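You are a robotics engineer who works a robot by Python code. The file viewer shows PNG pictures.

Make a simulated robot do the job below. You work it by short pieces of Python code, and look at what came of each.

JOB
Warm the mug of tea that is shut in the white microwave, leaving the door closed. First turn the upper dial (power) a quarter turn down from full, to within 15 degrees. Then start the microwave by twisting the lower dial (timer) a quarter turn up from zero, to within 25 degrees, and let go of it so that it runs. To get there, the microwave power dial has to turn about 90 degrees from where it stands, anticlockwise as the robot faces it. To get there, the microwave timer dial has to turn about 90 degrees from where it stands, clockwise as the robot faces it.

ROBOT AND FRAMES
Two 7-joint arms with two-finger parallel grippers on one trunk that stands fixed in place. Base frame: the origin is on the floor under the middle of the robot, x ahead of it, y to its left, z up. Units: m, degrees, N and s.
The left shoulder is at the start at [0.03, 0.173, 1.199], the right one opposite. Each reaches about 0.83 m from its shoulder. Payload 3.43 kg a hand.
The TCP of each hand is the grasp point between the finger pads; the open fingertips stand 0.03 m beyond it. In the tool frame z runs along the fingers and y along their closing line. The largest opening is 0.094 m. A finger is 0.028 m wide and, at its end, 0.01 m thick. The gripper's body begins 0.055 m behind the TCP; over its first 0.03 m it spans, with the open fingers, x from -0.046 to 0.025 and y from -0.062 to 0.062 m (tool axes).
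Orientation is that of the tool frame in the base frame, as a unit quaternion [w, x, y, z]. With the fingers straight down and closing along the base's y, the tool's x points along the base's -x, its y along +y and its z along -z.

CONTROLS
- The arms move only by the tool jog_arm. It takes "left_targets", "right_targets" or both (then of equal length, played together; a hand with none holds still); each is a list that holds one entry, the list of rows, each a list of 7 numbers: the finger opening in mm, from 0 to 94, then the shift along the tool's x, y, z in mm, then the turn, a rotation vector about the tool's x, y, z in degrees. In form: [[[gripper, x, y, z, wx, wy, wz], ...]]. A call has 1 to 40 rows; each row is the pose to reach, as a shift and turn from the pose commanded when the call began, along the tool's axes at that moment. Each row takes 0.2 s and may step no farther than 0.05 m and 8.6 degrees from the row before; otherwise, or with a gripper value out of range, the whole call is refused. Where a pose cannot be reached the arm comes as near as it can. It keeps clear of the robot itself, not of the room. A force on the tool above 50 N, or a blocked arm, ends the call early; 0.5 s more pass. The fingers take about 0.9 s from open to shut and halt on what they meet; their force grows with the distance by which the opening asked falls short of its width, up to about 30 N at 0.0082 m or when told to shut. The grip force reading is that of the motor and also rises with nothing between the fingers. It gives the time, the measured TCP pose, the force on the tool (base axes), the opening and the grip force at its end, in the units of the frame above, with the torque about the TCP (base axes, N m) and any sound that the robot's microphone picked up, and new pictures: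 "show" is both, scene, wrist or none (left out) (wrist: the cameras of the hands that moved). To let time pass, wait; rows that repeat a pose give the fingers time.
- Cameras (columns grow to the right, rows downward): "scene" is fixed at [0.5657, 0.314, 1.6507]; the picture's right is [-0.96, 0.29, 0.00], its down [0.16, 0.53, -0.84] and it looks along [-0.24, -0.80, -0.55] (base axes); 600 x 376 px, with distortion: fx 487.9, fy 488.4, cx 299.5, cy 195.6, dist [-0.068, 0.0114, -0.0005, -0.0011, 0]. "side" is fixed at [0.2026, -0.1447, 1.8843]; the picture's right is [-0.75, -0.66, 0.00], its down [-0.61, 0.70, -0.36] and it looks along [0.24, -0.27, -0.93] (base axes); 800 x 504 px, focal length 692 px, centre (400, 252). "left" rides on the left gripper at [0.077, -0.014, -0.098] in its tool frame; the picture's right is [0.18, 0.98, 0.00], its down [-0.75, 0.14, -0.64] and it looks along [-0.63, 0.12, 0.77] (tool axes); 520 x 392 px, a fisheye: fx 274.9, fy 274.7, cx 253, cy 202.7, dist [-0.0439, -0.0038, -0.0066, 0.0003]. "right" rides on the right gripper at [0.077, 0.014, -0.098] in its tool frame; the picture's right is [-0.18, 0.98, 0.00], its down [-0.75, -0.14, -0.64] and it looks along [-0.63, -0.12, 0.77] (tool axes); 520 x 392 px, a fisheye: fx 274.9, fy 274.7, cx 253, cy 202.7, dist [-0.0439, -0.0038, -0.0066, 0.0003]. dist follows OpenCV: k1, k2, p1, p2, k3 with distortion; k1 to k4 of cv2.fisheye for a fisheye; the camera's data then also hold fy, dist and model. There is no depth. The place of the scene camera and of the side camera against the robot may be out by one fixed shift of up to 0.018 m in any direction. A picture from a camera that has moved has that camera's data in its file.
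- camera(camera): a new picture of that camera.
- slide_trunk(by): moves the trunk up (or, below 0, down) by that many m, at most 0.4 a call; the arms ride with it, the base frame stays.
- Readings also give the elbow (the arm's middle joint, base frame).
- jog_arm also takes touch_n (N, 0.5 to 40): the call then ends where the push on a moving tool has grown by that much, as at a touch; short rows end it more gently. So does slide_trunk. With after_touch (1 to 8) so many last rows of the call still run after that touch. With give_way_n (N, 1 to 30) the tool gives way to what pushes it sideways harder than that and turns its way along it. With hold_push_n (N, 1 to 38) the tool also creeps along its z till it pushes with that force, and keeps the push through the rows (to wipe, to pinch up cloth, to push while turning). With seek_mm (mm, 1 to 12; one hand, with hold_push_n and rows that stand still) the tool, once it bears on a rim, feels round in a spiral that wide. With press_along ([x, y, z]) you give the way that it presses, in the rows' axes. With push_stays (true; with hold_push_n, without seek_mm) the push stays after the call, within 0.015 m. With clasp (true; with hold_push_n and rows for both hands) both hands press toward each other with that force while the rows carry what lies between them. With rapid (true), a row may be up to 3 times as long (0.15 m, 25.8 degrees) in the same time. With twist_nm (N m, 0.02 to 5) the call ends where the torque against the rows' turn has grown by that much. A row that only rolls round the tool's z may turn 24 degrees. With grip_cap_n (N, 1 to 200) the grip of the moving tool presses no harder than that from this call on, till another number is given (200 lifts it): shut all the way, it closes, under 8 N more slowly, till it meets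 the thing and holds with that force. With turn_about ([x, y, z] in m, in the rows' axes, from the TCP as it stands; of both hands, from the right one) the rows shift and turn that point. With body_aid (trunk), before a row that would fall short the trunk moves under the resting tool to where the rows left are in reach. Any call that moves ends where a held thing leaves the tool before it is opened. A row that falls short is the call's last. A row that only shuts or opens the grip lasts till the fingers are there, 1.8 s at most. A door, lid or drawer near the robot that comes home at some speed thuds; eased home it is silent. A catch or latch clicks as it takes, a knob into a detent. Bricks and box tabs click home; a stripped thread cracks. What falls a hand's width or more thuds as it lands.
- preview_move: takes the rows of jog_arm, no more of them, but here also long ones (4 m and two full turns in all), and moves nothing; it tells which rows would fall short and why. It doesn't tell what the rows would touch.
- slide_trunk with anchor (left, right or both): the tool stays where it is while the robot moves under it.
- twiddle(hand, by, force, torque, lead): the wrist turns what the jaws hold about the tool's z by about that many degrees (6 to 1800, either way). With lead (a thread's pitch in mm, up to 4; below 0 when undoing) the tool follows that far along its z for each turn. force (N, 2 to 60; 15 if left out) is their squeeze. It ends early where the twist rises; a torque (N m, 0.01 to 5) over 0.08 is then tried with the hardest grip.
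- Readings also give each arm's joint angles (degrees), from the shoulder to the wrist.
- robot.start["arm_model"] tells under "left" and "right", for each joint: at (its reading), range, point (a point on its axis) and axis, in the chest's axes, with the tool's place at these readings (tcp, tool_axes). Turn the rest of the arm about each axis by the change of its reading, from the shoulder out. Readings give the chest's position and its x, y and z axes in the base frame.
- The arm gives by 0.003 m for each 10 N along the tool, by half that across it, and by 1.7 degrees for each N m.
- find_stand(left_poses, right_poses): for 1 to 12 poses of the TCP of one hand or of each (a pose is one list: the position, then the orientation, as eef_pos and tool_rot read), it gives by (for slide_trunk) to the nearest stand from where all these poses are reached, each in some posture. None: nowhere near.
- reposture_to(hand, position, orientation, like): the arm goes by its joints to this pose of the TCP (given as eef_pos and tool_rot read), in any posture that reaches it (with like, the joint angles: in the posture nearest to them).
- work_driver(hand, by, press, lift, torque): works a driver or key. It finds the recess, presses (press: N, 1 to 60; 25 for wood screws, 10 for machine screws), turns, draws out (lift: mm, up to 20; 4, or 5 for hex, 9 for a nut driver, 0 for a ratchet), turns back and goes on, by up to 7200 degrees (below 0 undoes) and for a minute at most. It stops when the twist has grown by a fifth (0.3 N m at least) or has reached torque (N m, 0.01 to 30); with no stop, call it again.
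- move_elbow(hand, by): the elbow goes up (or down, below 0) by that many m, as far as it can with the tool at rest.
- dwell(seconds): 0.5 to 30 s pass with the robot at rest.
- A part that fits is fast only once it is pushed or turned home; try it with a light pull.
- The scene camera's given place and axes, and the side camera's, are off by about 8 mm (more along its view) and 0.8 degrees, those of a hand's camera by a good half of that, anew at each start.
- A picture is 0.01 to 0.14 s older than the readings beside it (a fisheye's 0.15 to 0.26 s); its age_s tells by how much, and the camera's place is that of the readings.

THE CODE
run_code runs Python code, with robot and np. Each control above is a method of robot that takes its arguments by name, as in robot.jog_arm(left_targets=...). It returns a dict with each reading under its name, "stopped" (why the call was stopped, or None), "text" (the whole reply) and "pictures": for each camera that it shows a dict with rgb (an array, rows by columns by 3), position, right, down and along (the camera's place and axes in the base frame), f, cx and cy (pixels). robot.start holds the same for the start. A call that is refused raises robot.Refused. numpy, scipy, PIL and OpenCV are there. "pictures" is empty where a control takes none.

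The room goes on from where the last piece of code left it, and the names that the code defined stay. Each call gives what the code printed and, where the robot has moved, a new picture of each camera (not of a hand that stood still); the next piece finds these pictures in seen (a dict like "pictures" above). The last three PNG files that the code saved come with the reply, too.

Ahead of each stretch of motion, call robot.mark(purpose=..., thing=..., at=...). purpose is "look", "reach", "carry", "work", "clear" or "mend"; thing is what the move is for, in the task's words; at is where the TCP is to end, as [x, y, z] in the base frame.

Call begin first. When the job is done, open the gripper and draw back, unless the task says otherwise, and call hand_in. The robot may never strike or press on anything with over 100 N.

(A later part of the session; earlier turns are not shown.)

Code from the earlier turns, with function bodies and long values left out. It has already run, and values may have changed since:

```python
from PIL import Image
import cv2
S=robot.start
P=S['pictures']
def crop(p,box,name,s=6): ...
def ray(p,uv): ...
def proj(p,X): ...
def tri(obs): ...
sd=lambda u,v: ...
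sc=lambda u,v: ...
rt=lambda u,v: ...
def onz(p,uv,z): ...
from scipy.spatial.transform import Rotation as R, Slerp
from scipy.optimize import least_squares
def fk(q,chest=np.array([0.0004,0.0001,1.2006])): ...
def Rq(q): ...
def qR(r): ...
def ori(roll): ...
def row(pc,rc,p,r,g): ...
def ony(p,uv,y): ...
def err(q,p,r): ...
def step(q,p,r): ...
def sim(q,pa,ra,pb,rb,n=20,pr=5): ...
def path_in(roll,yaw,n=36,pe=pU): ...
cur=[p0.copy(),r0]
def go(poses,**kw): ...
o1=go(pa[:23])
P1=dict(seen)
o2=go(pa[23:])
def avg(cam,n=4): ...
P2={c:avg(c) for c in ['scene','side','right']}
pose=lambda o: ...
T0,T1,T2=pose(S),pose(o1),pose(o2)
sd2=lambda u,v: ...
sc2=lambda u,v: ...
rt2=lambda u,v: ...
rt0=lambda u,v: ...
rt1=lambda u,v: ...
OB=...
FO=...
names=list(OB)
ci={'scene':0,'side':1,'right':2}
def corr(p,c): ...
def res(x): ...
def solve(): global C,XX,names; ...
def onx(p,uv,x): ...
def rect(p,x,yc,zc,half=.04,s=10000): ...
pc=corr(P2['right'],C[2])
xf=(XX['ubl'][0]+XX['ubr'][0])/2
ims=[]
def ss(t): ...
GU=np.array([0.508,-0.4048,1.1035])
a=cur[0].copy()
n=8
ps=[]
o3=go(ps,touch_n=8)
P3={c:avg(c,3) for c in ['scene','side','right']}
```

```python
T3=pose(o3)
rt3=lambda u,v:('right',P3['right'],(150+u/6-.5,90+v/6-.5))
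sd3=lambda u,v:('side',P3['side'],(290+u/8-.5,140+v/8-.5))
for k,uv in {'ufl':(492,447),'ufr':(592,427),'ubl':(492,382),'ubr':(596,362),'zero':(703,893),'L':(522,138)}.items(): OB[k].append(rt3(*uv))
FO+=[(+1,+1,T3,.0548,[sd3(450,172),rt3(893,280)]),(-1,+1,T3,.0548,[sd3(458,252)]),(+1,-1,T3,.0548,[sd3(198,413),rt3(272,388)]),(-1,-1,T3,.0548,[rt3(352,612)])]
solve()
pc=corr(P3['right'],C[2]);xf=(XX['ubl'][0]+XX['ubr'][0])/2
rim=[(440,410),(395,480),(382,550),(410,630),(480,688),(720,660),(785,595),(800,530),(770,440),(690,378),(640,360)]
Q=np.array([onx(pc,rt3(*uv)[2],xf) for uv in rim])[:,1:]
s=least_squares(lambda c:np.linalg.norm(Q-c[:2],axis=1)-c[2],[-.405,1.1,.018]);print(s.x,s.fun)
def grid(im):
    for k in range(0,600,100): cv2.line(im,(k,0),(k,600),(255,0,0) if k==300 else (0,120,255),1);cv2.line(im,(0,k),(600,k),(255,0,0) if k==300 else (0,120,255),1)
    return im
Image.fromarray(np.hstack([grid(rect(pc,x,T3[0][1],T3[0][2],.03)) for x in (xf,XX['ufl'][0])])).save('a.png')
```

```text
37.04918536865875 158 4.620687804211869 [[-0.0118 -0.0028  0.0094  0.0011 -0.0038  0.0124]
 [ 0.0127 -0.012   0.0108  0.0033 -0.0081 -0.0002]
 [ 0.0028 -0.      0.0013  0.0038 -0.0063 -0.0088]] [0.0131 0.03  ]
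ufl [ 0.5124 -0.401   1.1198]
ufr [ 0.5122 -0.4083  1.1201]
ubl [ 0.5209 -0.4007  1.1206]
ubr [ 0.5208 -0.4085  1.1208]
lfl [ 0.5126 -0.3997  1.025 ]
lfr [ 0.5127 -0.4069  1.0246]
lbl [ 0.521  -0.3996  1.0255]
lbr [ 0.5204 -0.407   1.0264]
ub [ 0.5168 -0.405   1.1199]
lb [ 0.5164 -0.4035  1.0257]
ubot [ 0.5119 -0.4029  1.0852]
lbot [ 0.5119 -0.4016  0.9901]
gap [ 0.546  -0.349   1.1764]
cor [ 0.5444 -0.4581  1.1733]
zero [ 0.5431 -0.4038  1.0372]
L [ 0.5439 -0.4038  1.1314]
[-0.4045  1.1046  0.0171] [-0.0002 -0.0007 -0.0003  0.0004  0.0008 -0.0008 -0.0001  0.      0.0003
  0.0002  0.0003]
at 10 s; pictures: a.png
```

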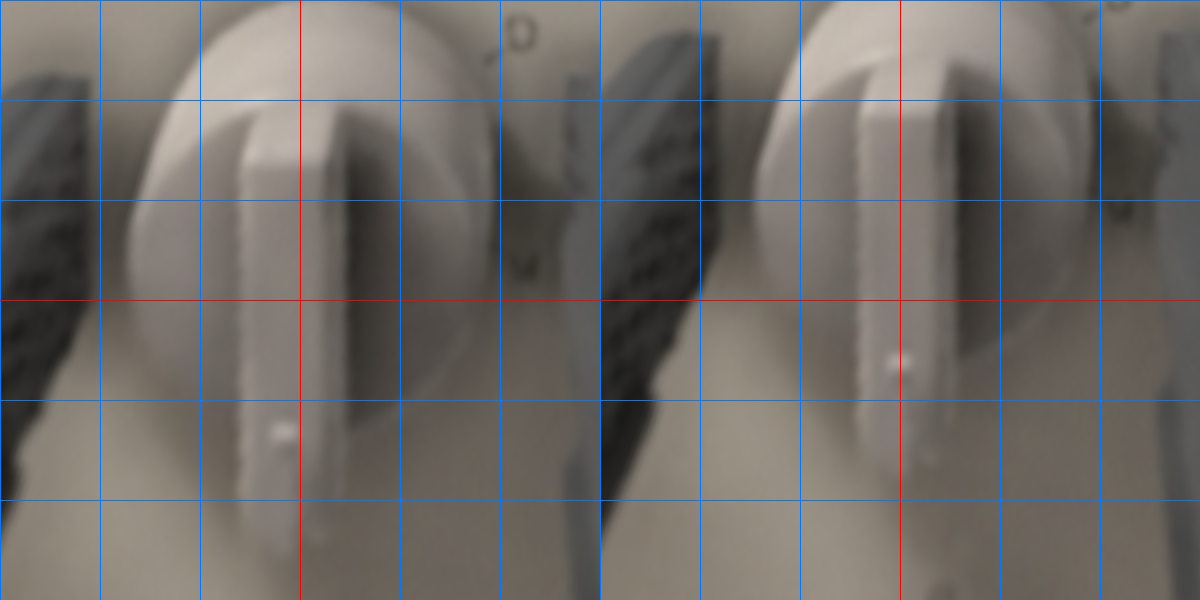

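```python
GU=GU+[0,0.0002,0.0015]
o4=go([(GU,ori(180),50),(GU,ori(180),0)],grip_cap_n=20)
```

```text
time_s: 11.3
right_eef_pos: [0.5084, -0.404, 1.1037]
right_tool_rot: [-0.002, 0.706, -0.002, 0.708]
right_contact_force: [0.5, 1.8, 0.7]
right_torque: [-0.01, -0.02, -0.09]
right_width: 0.0391
right_finger_force: 18.0
right_joint angles: [20.9, 37.9, -25.9, 120.3, 139.5, 81.6, 7.9]
right_elbow: [0.2318, -0.3417, 1.3884]
right joints allow a turn about the tool's z of: [180.0, -220.0]
trunk travel left (down, up): [-0.316, 0.094]
chest position: [0.0004, 0.0004, 1.2006]
stopped None err mm [ 0.4  0.6 -1.3] deg [0.     0.1621 0.3242]
at 11 s; pictures: scene, right, side
```

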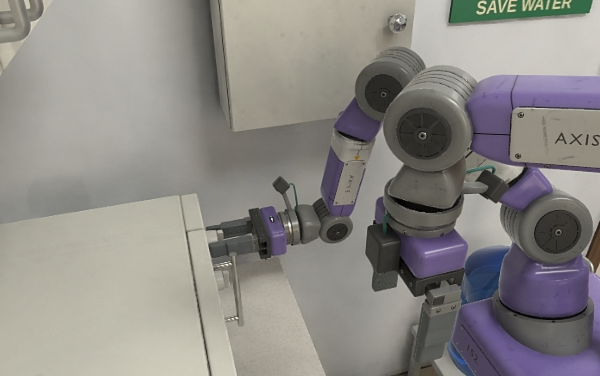

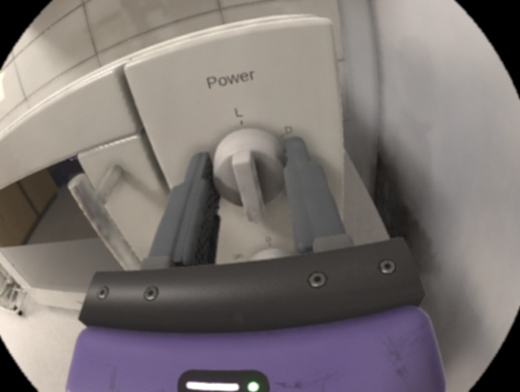

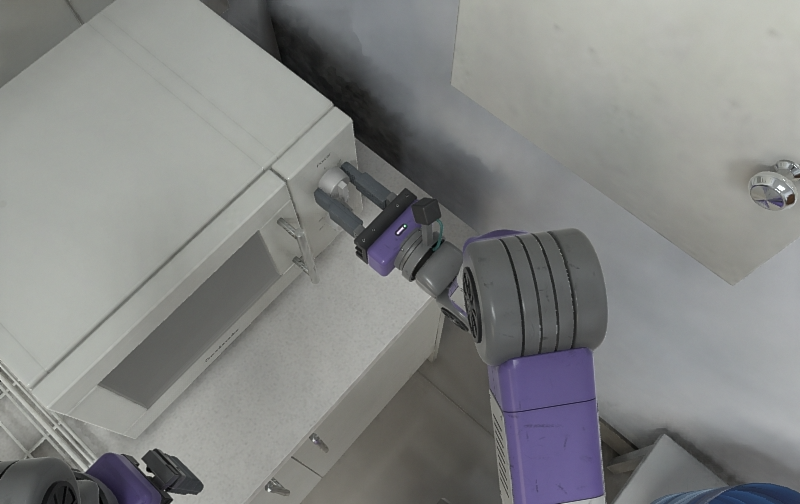

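```python
P4=dict(seen)
robot.mark(purpose='work',thing='microwave power dial',at=list(GU))
n=14
o5=go([(GU,ori(180-90*(0.5*i/n+0.5*ss(i/n))),0) for i in range(1,n+1)],twist_nm=0.7)
P5={c:avg(c,2) for c in ['side','right']}
pc=corr(P5['right'],C[2])
Image.fromarray(np.hstack([grid(rect(pc,x,-0.404,1.1037,.03)) for x in (xf,XX['ufl'][0])])).save('a.png')
```

```text
time_s: 14.5
right_eef_pos: [0.5086, -0.4043, 1.1033]
right_tool_rot: [0.5, 0.499, 0.501, 0.5]
right_contact_force: [0.4, 2.8, 0.3]
right_torque: [0.01, 0.04, 0.04]
right_width: 0.039
right_finger_force: 17.7
right_joint angles: [4.7, 45.7, -47.1, 120.2, 145.3, 90.0, -70.8]
right_elbow: [0.277, -0.2887, 1.3762]
right joints allow a turn about the tool's z of: [270.0, -130.0]
trunk travel left (down, up): [-0.316, 0.094]
chest position: [0.0005, 0.0004, 1.2002]
heard: click
stopped None err mm [ 0.6  0.3 -1.7] deg [ 0.      0.1146 -0.1146]
at 14 s; pictures: scene, right, side, a.png
```

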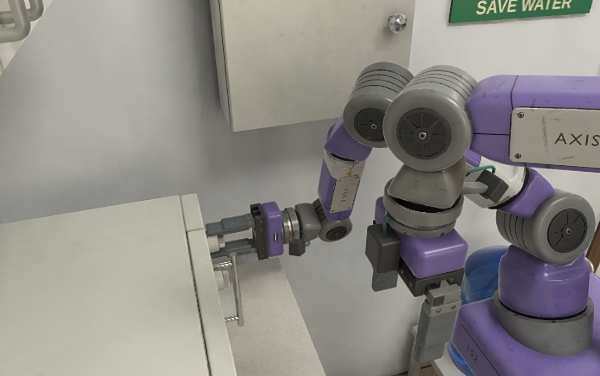

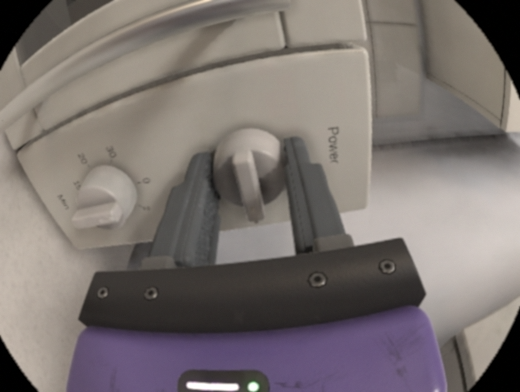

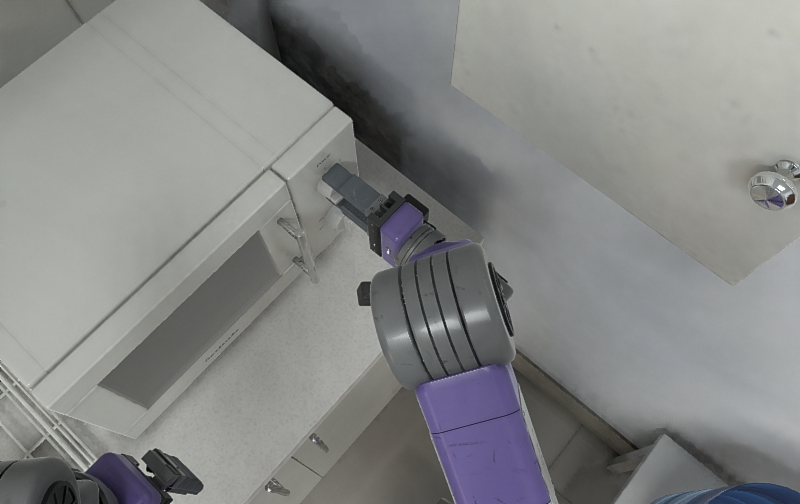

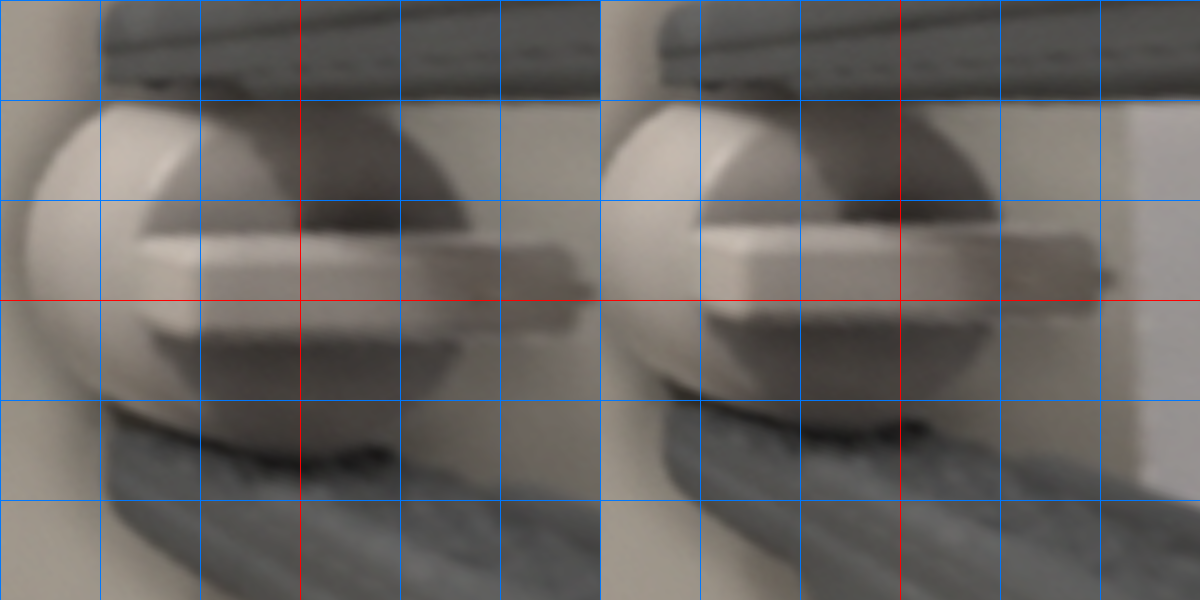

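```python
Image.fromarray(np.hstack([grid(rect(pc,x,-0.404,1.009,.03)) for x in (xf,XX['ufl'][0])])).save('a.png')
crop(P5['right'],(40,130,170,260),'b.png',8)
print('counter', tri([(corr(P['scene'],C[0]),(279,257)),(corr(P['right'],C[2]),(152,131)),(corr(P1['side'],C[1]),(483,237))]))
def bez(c,t):
    c=[np.array(x,float) for x in c]
    while len(c)>1: c=[a+(b-a)*t for a,b in zip(c[:-1],c[1:])]
    return c[0]
GL=GU+[0,0.0004,-0.0945]
ctl=[GU,GU+[-.06,0,0],GU+[-.055,0,0],GL+[-.058,0,0],GL+[-.034,0,0]]
pl=[bez(ctl,0.6*i/14+0.4*ss(i/14)) for i in range(1,15)]
print(np.array(pl))
ps=[(p,ori(90),56) for p in pl]+[(GL,ori(90),56),(GL,ori(135),56),(GL,ori(182),56),(GL+[-.1,0,.03],ori(182),56)]
print(robot.preview_move(right_targets=[[row(cur[0],cur[1],*a) for a in ps]])['text'])
q=np.array(o5['right_joint angles'])
for p,r,g in ps: q=step(q,p,r);print(np.round(q),fk(q)[2][3])
```

```text
counter (array([ 0.3798, -0.5453,  0.9134]), [np.float64(3.1), np.float64(2.2), np.float64(1.5)])
[[ 0.4972 -0.4046  1.105 ]
 [ 0.4863 -0.4046  1.1046]
 [ 0.4764 -0.4046  1.1032]
 [ 0.4682 -0.4046  1.1002]
 [ 0.462  -0.4046  1.0947]
 [ 0.4579 -0.4045  1.0864]
 [ 0.4557 -0.4045  1.0755]
 [ 0.4553 -0.4044  1.0625]
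 [ 0.4562 -0.4044  1.0486]
 [ 0.4583 -0.4043  1.0353]
 [ 0.4615 -0.4043  1.0242]
 [ 0.4654 -0.4042  1.0162]
 [ 0.4697 -0.4042  1.0118]
 [ 0.474  -0.4042  1.0105]]
every row is in reach
[  5.  45. -48. 122. 145.  92. -71.] [ 0.2729 -0.2905  1.3814]
[  6.  45. -48. 124. 144.  94. -72.] [ 0.2709 -0.293   1.3825]
[  6.  45. -49. 125. 143.  95. -73.] [ 0.2697 -0.2955  1.3823]
[  7.  45. -49. 127. 142.  97. -73.] [ 0.27   -0.2981  1.3802]
[  8.  46. -49. 127. 142.  98. -74.] [ 0.2721 -0.3008  1.3754]
[  9.  47. -48. 127. 142. 100. -74.] [ 0.276  -0.3037  1.3677]
[ 10.  49. -47. 127. 143. 101. -75.] [ 0.2813 -0.3067  1.3571]
[ 12.  51. -46. 126. 144. 103. -75.] [ 0.2872 -0.3097  1.3443]
[ 13.  54. -45. 124. 145. 104. -76.] [ 0.2929 -0.3124  1.3307]
[ 14.  56. -44. 123. 145. 104. -76.] [ 0.2979 -0.3146  1.3178]
[ 15.  58. -43. 121. 146. 104. -76.] [ 0.3016 -0.3159  1.3069]
[ 15.  59. -42. 119. 147. 104. -76.] [ 0.3043 -0.3164  1.2993]
[ 16.  60. -41. 118. 148. 104. -76.] [ 0.3059 -0.3161  1.2952]
[ 16.  60. -41. 118. 148. 103. -76.] [ 0.3066 -0.3153  1.2942]
[ 14.  61. -40. 112. 150.  97. -75.] [ 0.3105 -0.3076  1.2941]
[ 23.  55. -28. 112. 144.  92. -38.] [ 0.2839 -0.3472  1.304 ]
[ 33.  52. -16. 112. 138.  86.   2.] [ 0.2573 -0.3799  1.3056]
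[ 38.  44. -22. 129. 128.  97.  -2.] [ 0.2191 -0.3975  1.3396]
at 14 s; pictures: scene, side, a.png, b.png
```

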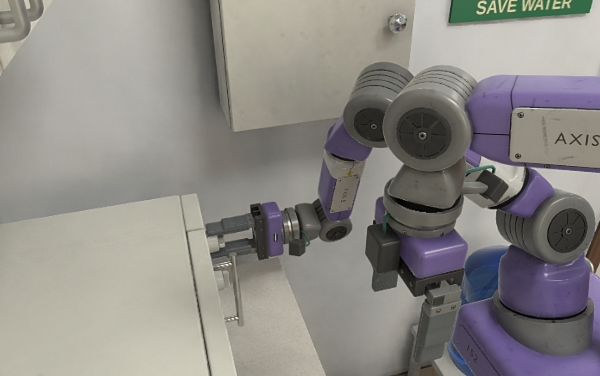

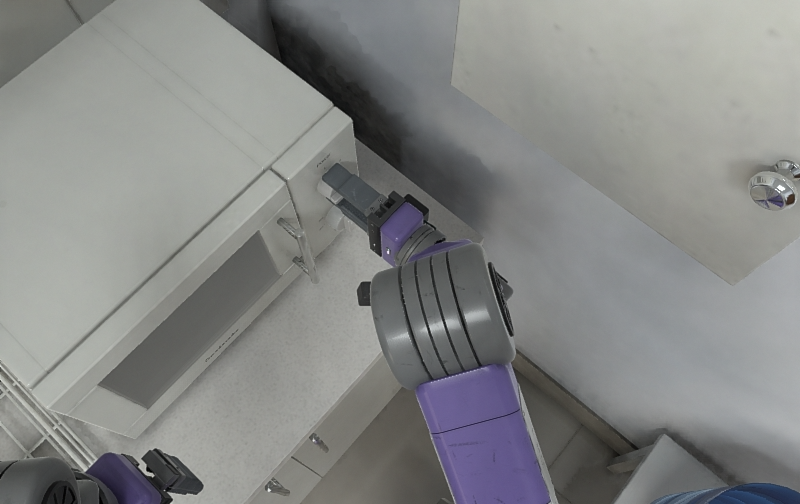

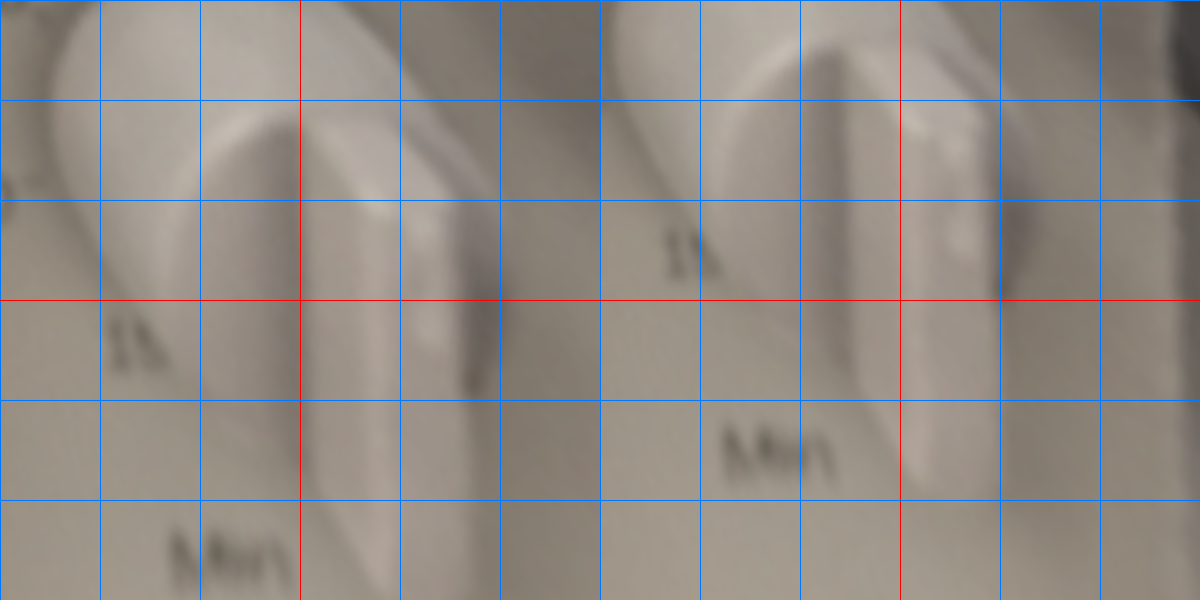

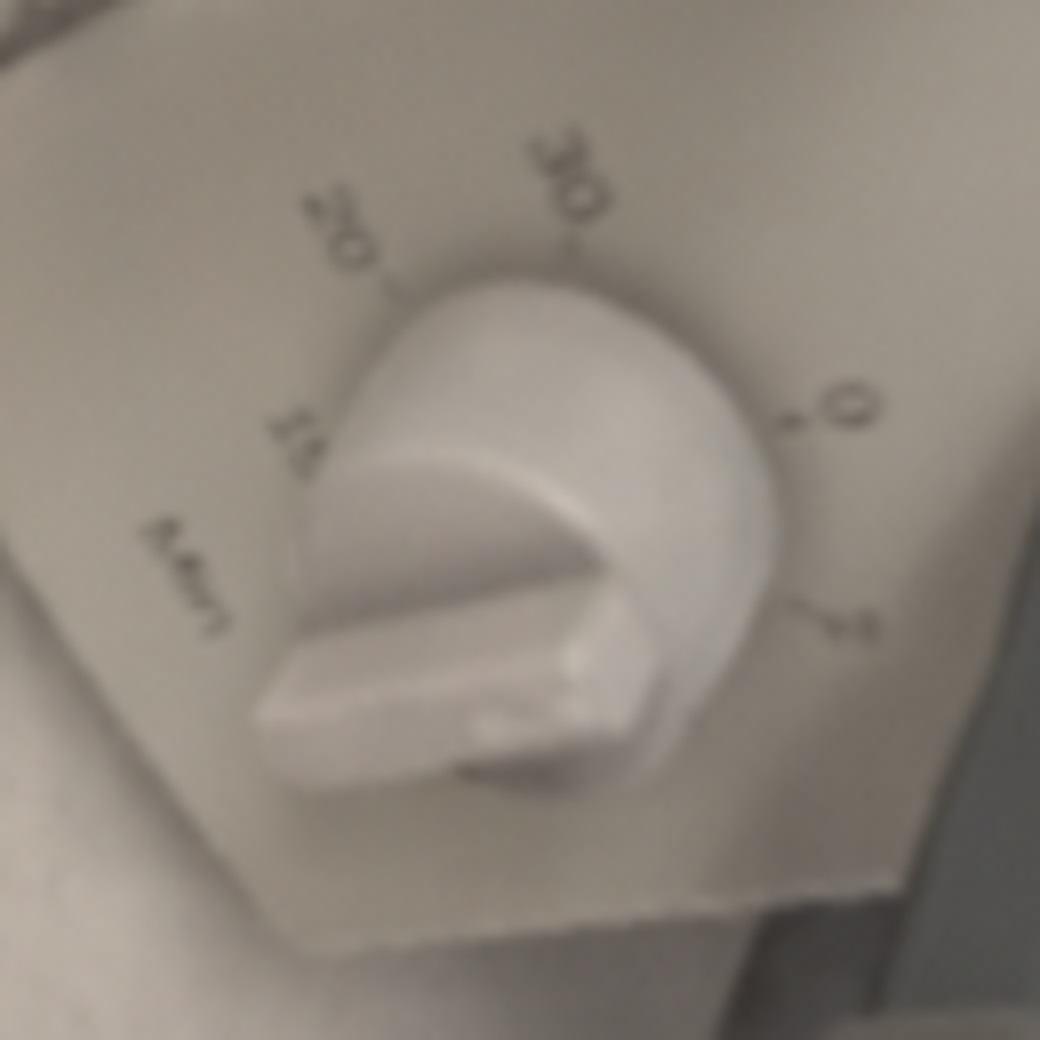

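```python
robot.mark(purpose='clear',thing='microwave power dial',at=list(GU))
o=go([(GU,ori(90),58)])
assert o['right_width']>0.05
robot.mark(purpose='reach',thing='microwave timer dial',at=list(GL))
o6=go([(p,ori(90),58) for p in pl])
P6={c:avg(c,3) for c in ['scene','side','right']}
pc=corr(P6['right'],C[2]);T6=pose(o6)
Image.fromarray(np.vstack([np.hstack([grid(rect(pc,x,-0.404,z,.03)) for x in (xf,XX['ufl'][0])]) for z in (1.1037,T6[0][2])])).save('a.png')
```

```text
time_s: 15.3
right_eef_pos: [0.5086, -0.4042, 1.1035]
right_tool_rot: [0.5, 0.501, 0.5, 0.499]
right_contact_force: [0.2, -1.0, 0.6]
right_mean force: [0.44, 1.16, -0.18]
right_torque: [-0.03, 0.0, 0.03]
right_width: 0.0579
right_finger_force: 0.1
right_joint angles: [4.5, 45.6, -47.0, 120.4, 145.8, 89.9, -70.9]
right_elbow: [0.2722, -0.2861, 1.3806]
right joints allow a turn about the tool's z of: [270.0, -130.0]
trunk travel left (down, up): [-0.316, 0.094]
chest position: [0.0004, 0.0003, 1.2002]
stopped None err mm [ 0.6  0.4 -1.5] deg [ 0.1146 -0.1146  0.    ]
time_s: 18.4
right_eef_pos: [0.4742, -0.4053, 1.0094]
right_tool_rot: [0.5, 0.501, 0.499, 0.5]
right_contact_force: [-0.8, 0.2, 0.7]
right_torque: [0.03, -0.02, -0.03]
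right_width: 0.0579
right_finger_force: 0.0
right_joint angles: [25.1, 54.6, -29.1, 117.4, 141.1, 96.7, -84.8]
right_elbow: [0.2761, -0.3539, 1.308]
right joints allow a turn about the tool's z of: [360.0, -110.0]
trunk travel left (down, up): [-0.316, 0.094]
chest position: [0.0004, 0.0002, 1.2008]
stopped None err mm [ 0.2 -1.1 -1.1] deg [ 0.     -0.1146  0.1146]
at 18 s; pictures: scene, right, side, a.png
```

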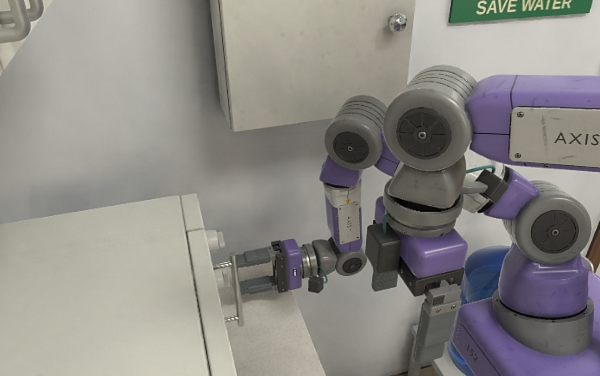

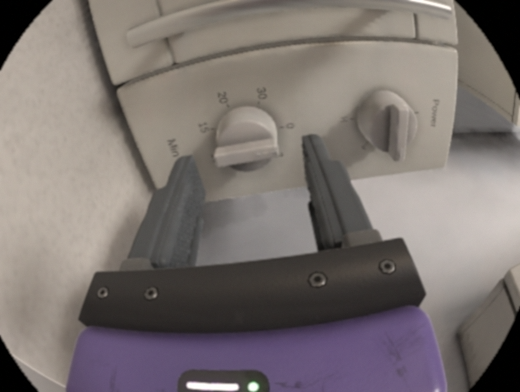

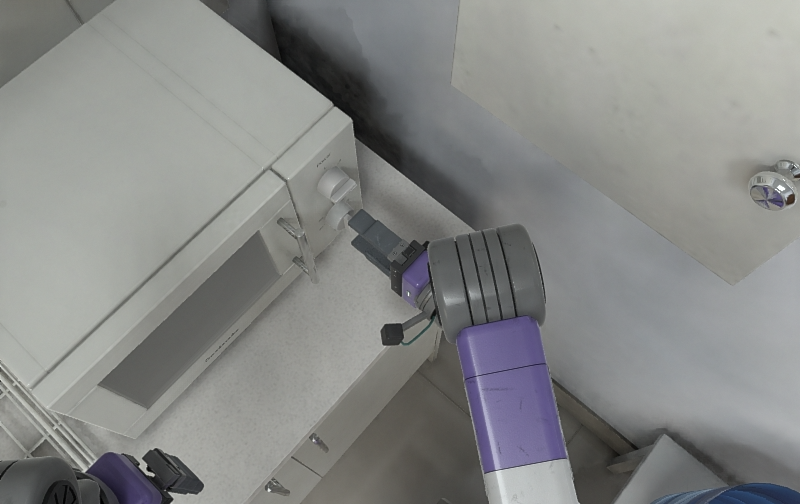

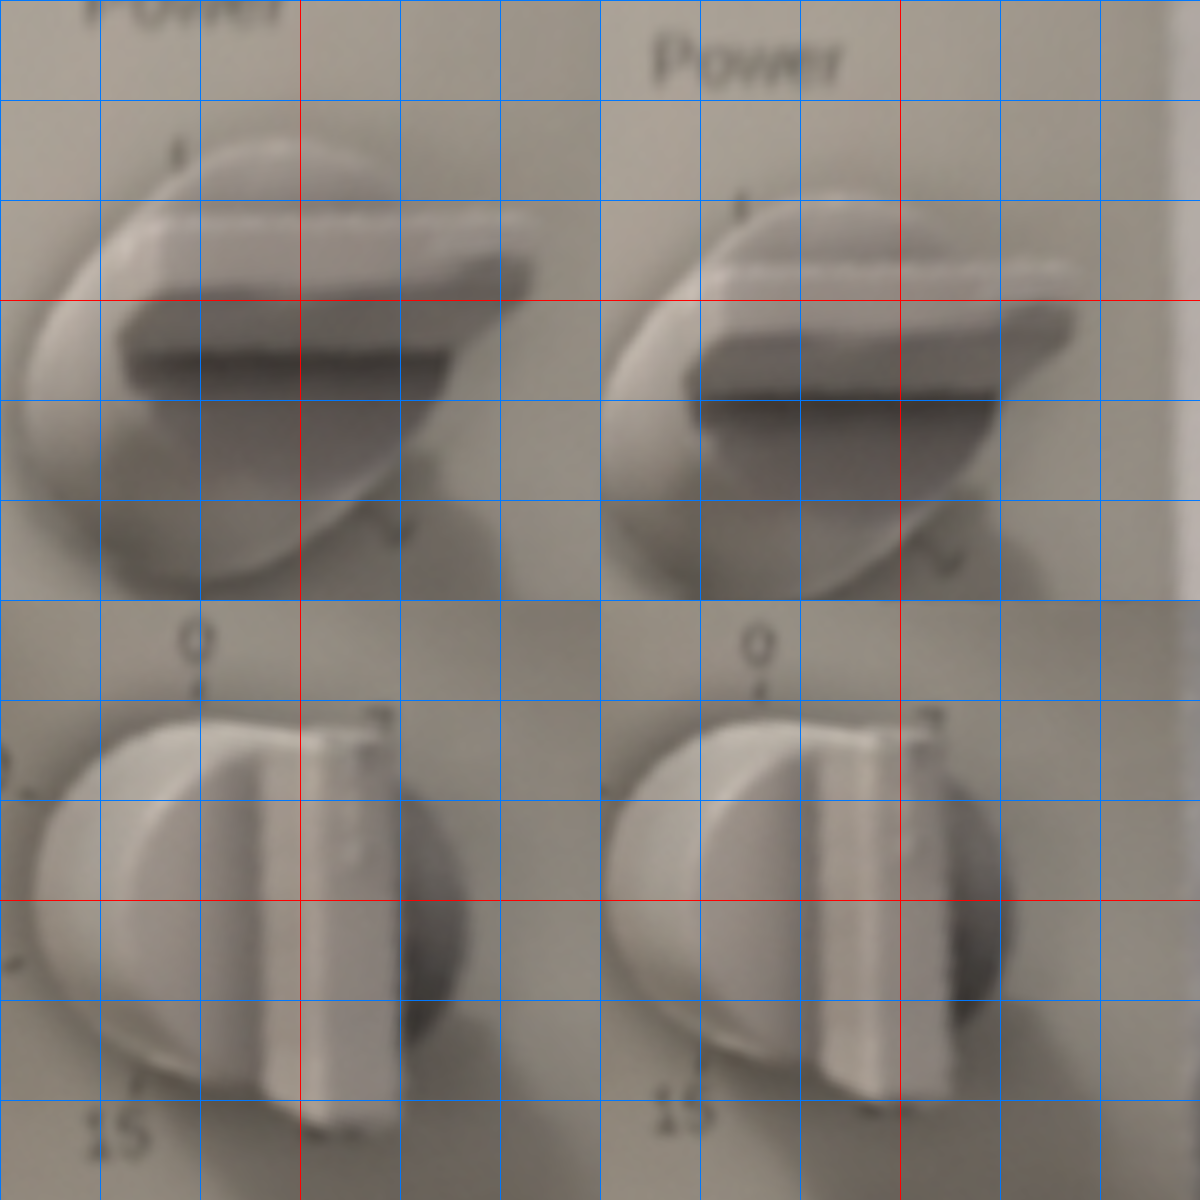

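```python
GL=np.array([0.508,-0.4035,1.0078])
robot.mark(purpose='reach',thing='microwave timer dial',at=list(GL))
a=cur[0].copy();n=6;ps=[]
for i in range(1,n+1):
    t=i/n;tx=0.6*t+0.4*ss(t);tl=ss(t/0.6)
    ps.append((a+(GL-a)*np.array([tx,tl,tl]),ori(90),54))
o7=go(ps,touch_n=8)
if o7['stopped'] is None:
    o8=go([(GL,ori(90),0)],grip_cap_n=20)
```

```text
time_s: 20.3
right_eef_pos: [0.5084, -0.4027, 1.0076]
right_tool_rot: [0.5, 0.501, 0.499, 0.5]
right_contact_force: [1.0, -0.1, 0.1]
right_torque: [-0.03, -0.01, 0.01]
right_width: 0.054
right_finger_force: 0.0
right_joint angles: [23.7, 55.9, -27.0, 112.1, 143.9, 91.7, -83.4]
right_elbow: [0.2838, -0.3509, 1.3001]
right joints allow a turn about the tool's z of: [360.0, -110.0]
trunk travel left (down, up): [-0.316, 0.094]
chest position: [0.0004, 0.0001, 1.2008]
stopped None err mm [ 0.4  0.8 -0.2] deg [ 0.     -0.1146  0.1146]
time_s: 21.5
right_eef_pos: [0.5097, -0.4029, 1.0062]
right_tool_rot: [0.501, 0.5, 0.499, 0.5]
right_contact_force: [0.4, -0.1, 2.7]
right_mean force: [0.1, 0.05, 0.89]
right_torque: [0.03, 0.08, 0.01]
right_width: 0.0394
right_finger_force: 18.1
right_joint angles: [23.7, 55.9, -27.0, 112.0, 143.9, 91.7, -83.4]
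right_elbow: [0.2838, -0.3509, 1.3001]
right joints allow a turn about the tool's z of: [360.0, -110.0]
trunk travel left (down, up): [-0.316, 0.094]
chest position: [0.0002, 0.0002, 1.2008]
stopped None err mm [ 1.7  0.6 -1.6] deg [-0.1146 -0.1146  0.    ]
at 22 s; pictures: scene, right, side
```

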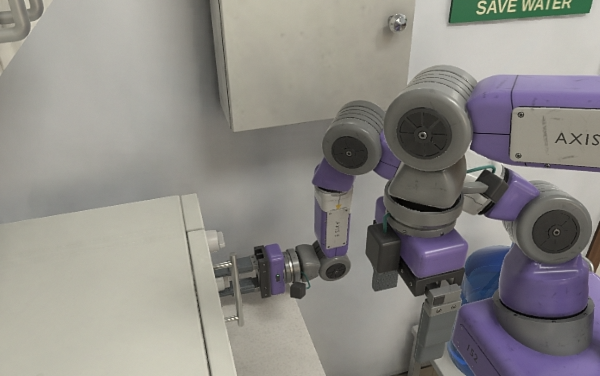

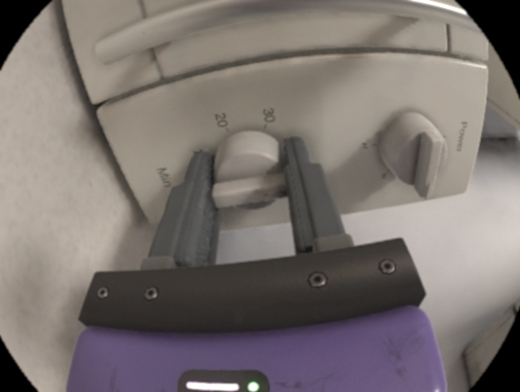

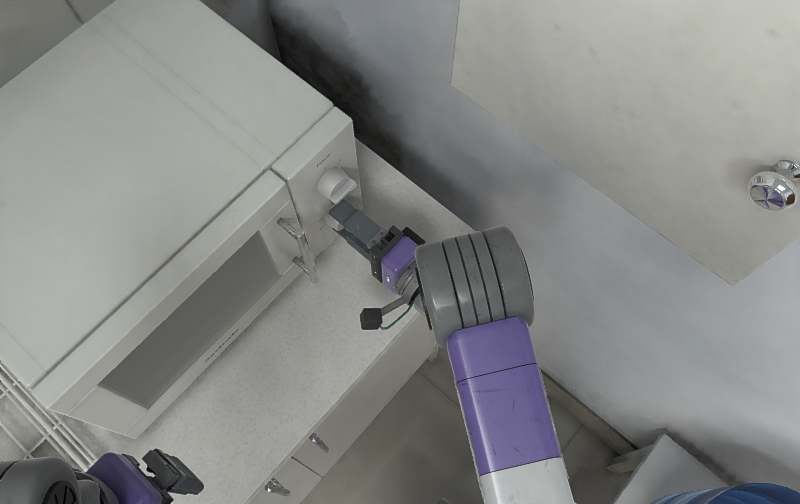

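```python
print('cab',tri([(corr(P['scene'],C[0]),(233,131)),(corr(P['side'],C[1]),(452,85))]))
q=sim(np.array(o8['right_joint angles']),GL,ori(90),GL,ori(181),pr=10)
assert fk(q)[2][3][1]>-0.425
robot.mark(purpose='work',thing='microwave timer dial',at=list(GL))
n=14
o9=go([(GL,ori(90+91*(0.5*i/n+0.5*ss(i/n))),0) for i in range(1,n+1)],twist_nm=0.7)
P9=avg('right',2);pc=corr(P9,C[2])
Image.fromarray(np.hstack([grid(rect(pc,XX['ufl'][0],-0.404,z,.03)) for z in (1.1037,1.0065)])).save('a.png')
```

```text
cab (array([ 0.4569, -0.5297,  1.2501]), [np.float64(1.3), np.float64(1.3)])
   [ 32.  53. -16. 112. 139.  87. -44.] [ 0.2594 -0.3788  1.3032] [ 0.303  -0.4035  1.0078]
   [ 41.  52.  -6. 112. 135.  82.  -4.] [ 0.2358 -0.4039  1.2998] [ 0.303  -0.4035  1.0078]
time_s: 24.7
right_eef_pos: [0.5097, -0.4032, 1.0066]
right_tool_rot: [-0.007, 0.705, -0.009, 0.709]
right_contact_force: [2.1, -1.5, 3.0]
right_torque: [0.02, -0.08, 0.04]
right_width: 0.0394
right_finger_force: 18.4
right_joint angles: [40.8, 51.7, -6.0, 112.1, 135.2, 81.9, -4.0]
right_elbow: [0.2355, -0.4054, 1.2967]
right joints allow a turn about the tool's z of: [280.0, -200.0]
trunk travel left (down, up): [-0.316, 0.094]
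chest position: [0.0005, -0.0, 1.2005]
stopped None err mm [ 1.7  0.3 -1.2] deg [-0.1592  0.3255  0.2966]
at 26 s; pictures: scene, right, side, a.png
```

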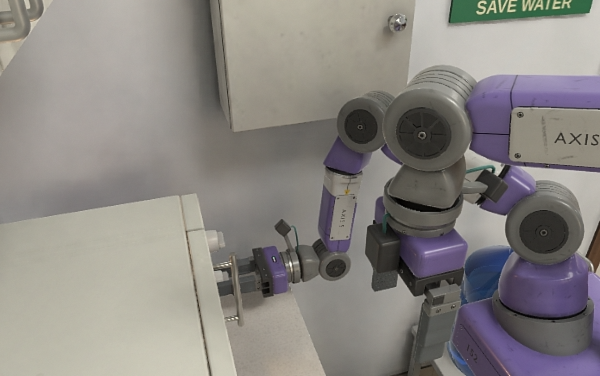

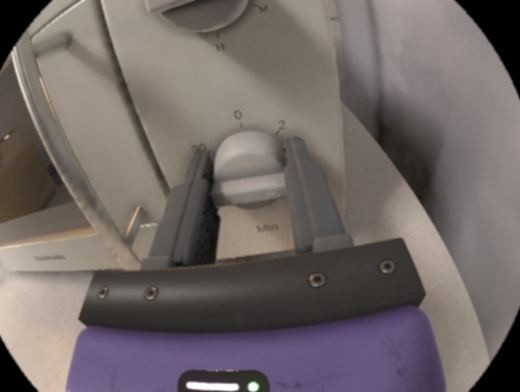

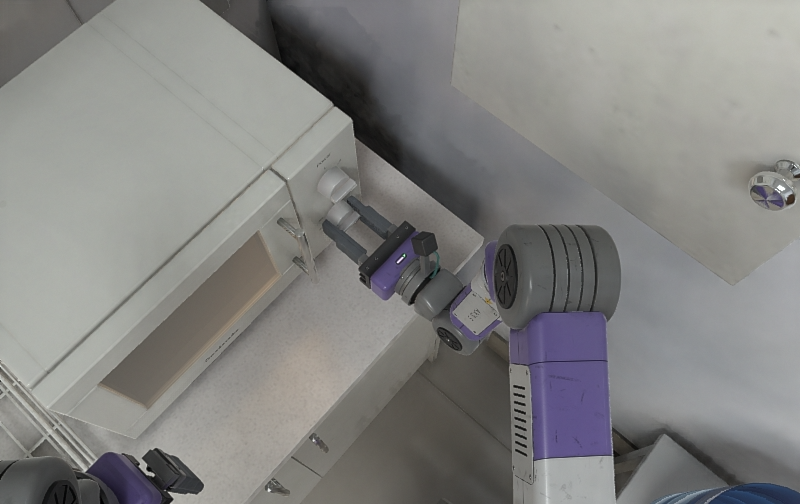

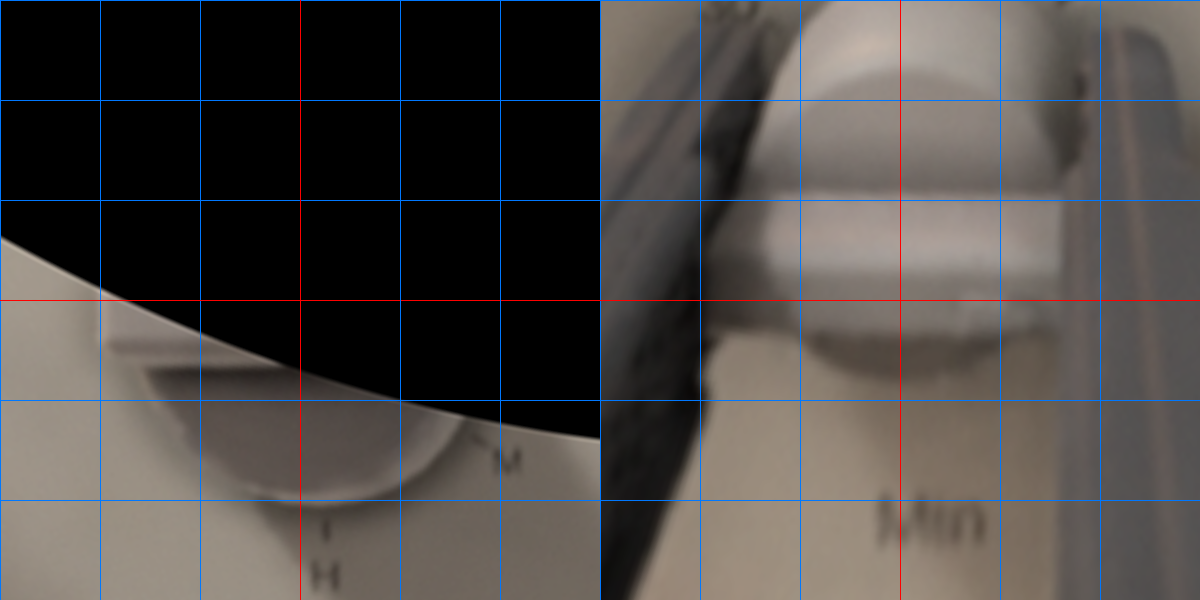

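```python
E=GL+[-.09,0.02,0.025]
robot.mark(purpose='clear',thing='microwave timer dial',at=list(E))
o=go([(GL,ori(181),62)])
assert o['right_width']>0.05
o10=go([(bez([GL,GL+[-.045,0,0],GL+[-.065,0,0],E],0.5*i/8+0.5*ss(i/8)),ori(181),62) for i in range(1,9)])
P10=avg('right',2);pc=corr(P10,C[2])
Image.fromarray(np.hstack([grid(rect(pc,XX['ufl'][0],-0.404,z,.03)) for z in (1.1037,1.0065)])).save('a.png')
```

```text
time_s: 27.2
right_eef_pos: [0.5078, -0.4036, 1.0066]
right_tool_rot: [-0.006, 0.707, -0.009, 0.708]
right_contact_force: [0.1, -0.4, -0.5]
right_mean force: [0.96, -0.71, 1.59]
right_torque: [-0.03, -0.01, -0.01]
right_width: 0.0624
right_finger_force: 0.0
right_joint angles: [40.9, 51.8, -6.1, 112.1, 135.0, 81.9, -4.1]
right_elbow: [0.2373, -0.4012, 1.2953]
right joints allow a turn about the tool's z of: [280.0, -200.0]
trunk travel left (down, up): [-0.316, 0.094]
chest position: [0.0004, 0.0001, 1.2005]
stopped None err mm [-0.2 -0.1 -1.2] deg [-0.2422  0.0831  0.2147]
time_s: 29.4
right_eef_pos: [0.4165, -0.3829, 1.0323]
right_tool_rot: [-0.005, 0.707, -0.008, 0.708]
right_contact_force: [-0.8, 0.2, -0.4]
right_torque: [-0.02, -0.06, -0.02]
right_width: 0.0624
right_finger_force: 0.1
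right_joint angles: [45.6, 44.5, -9.6, 130.5, 128.2, 92.2, -10.7]
right_elbow: [0.2028, -0.4164, 1.3273]
right joints allow a turn about the tool's z of: [280.0, -180.0]
trunk travel left (down, up): [-0.316, 0.094]
chest position: [0.0003, 0.0001, 1.2005]
stopped None err mm [-1.5  0.6 -0.5] deg [-0.2422  0.0831  0.0528]
at 30 s; pictures: scene, right, side, a.png
```

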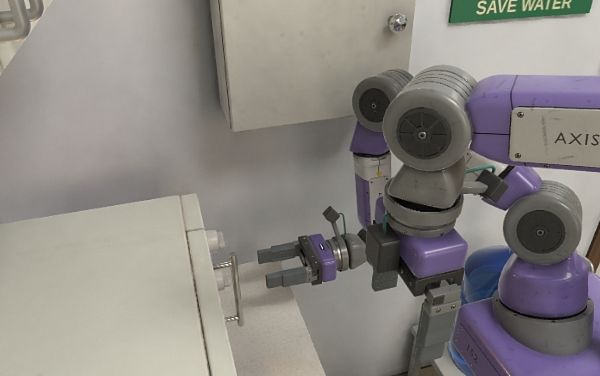

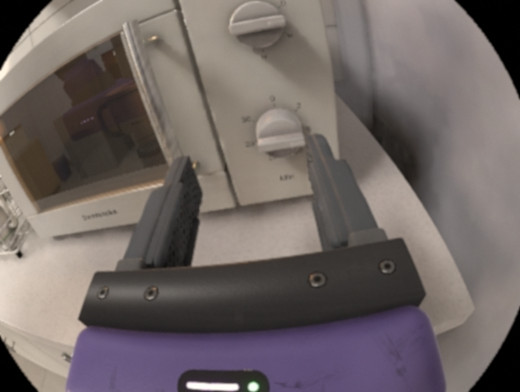

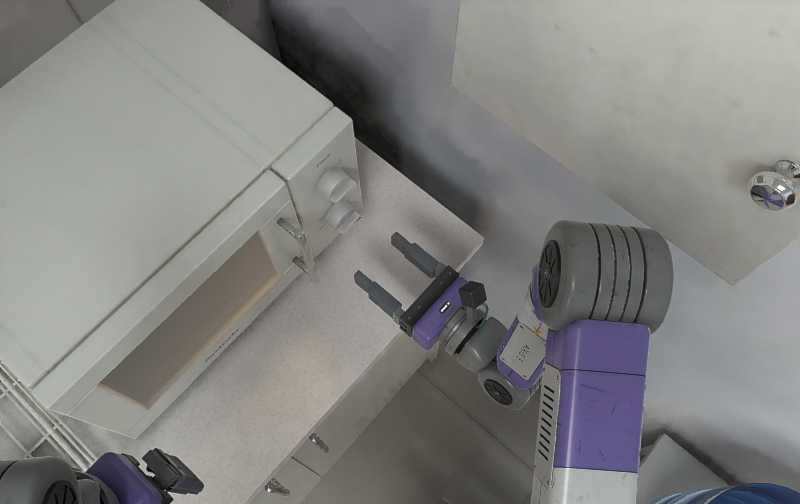

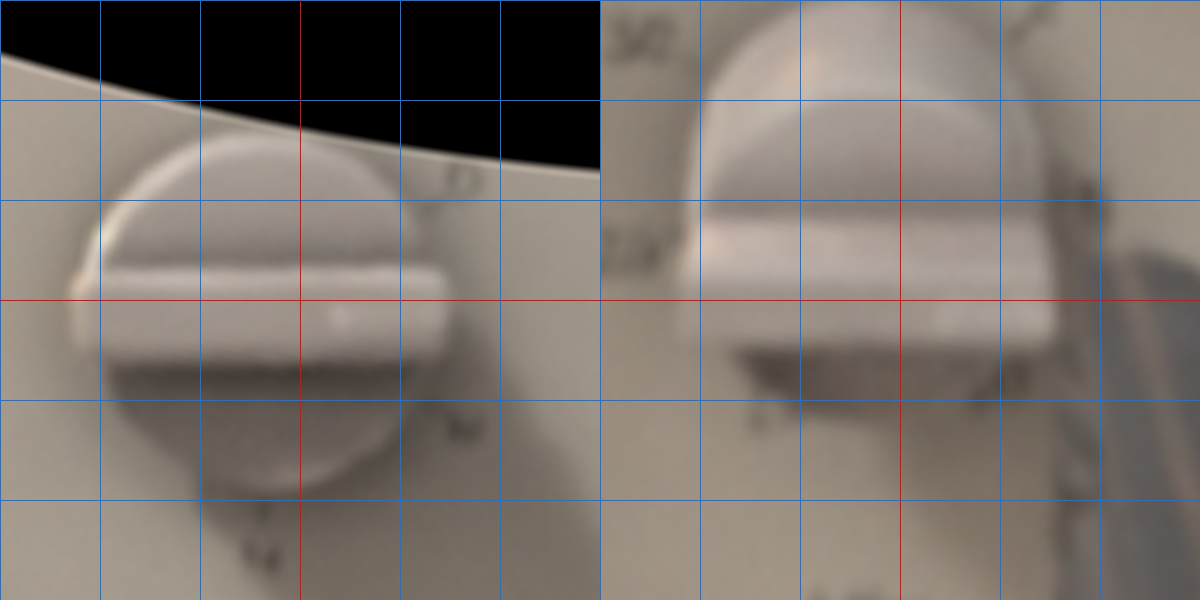

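Request:
hand_in()

```text
Handed in.
```

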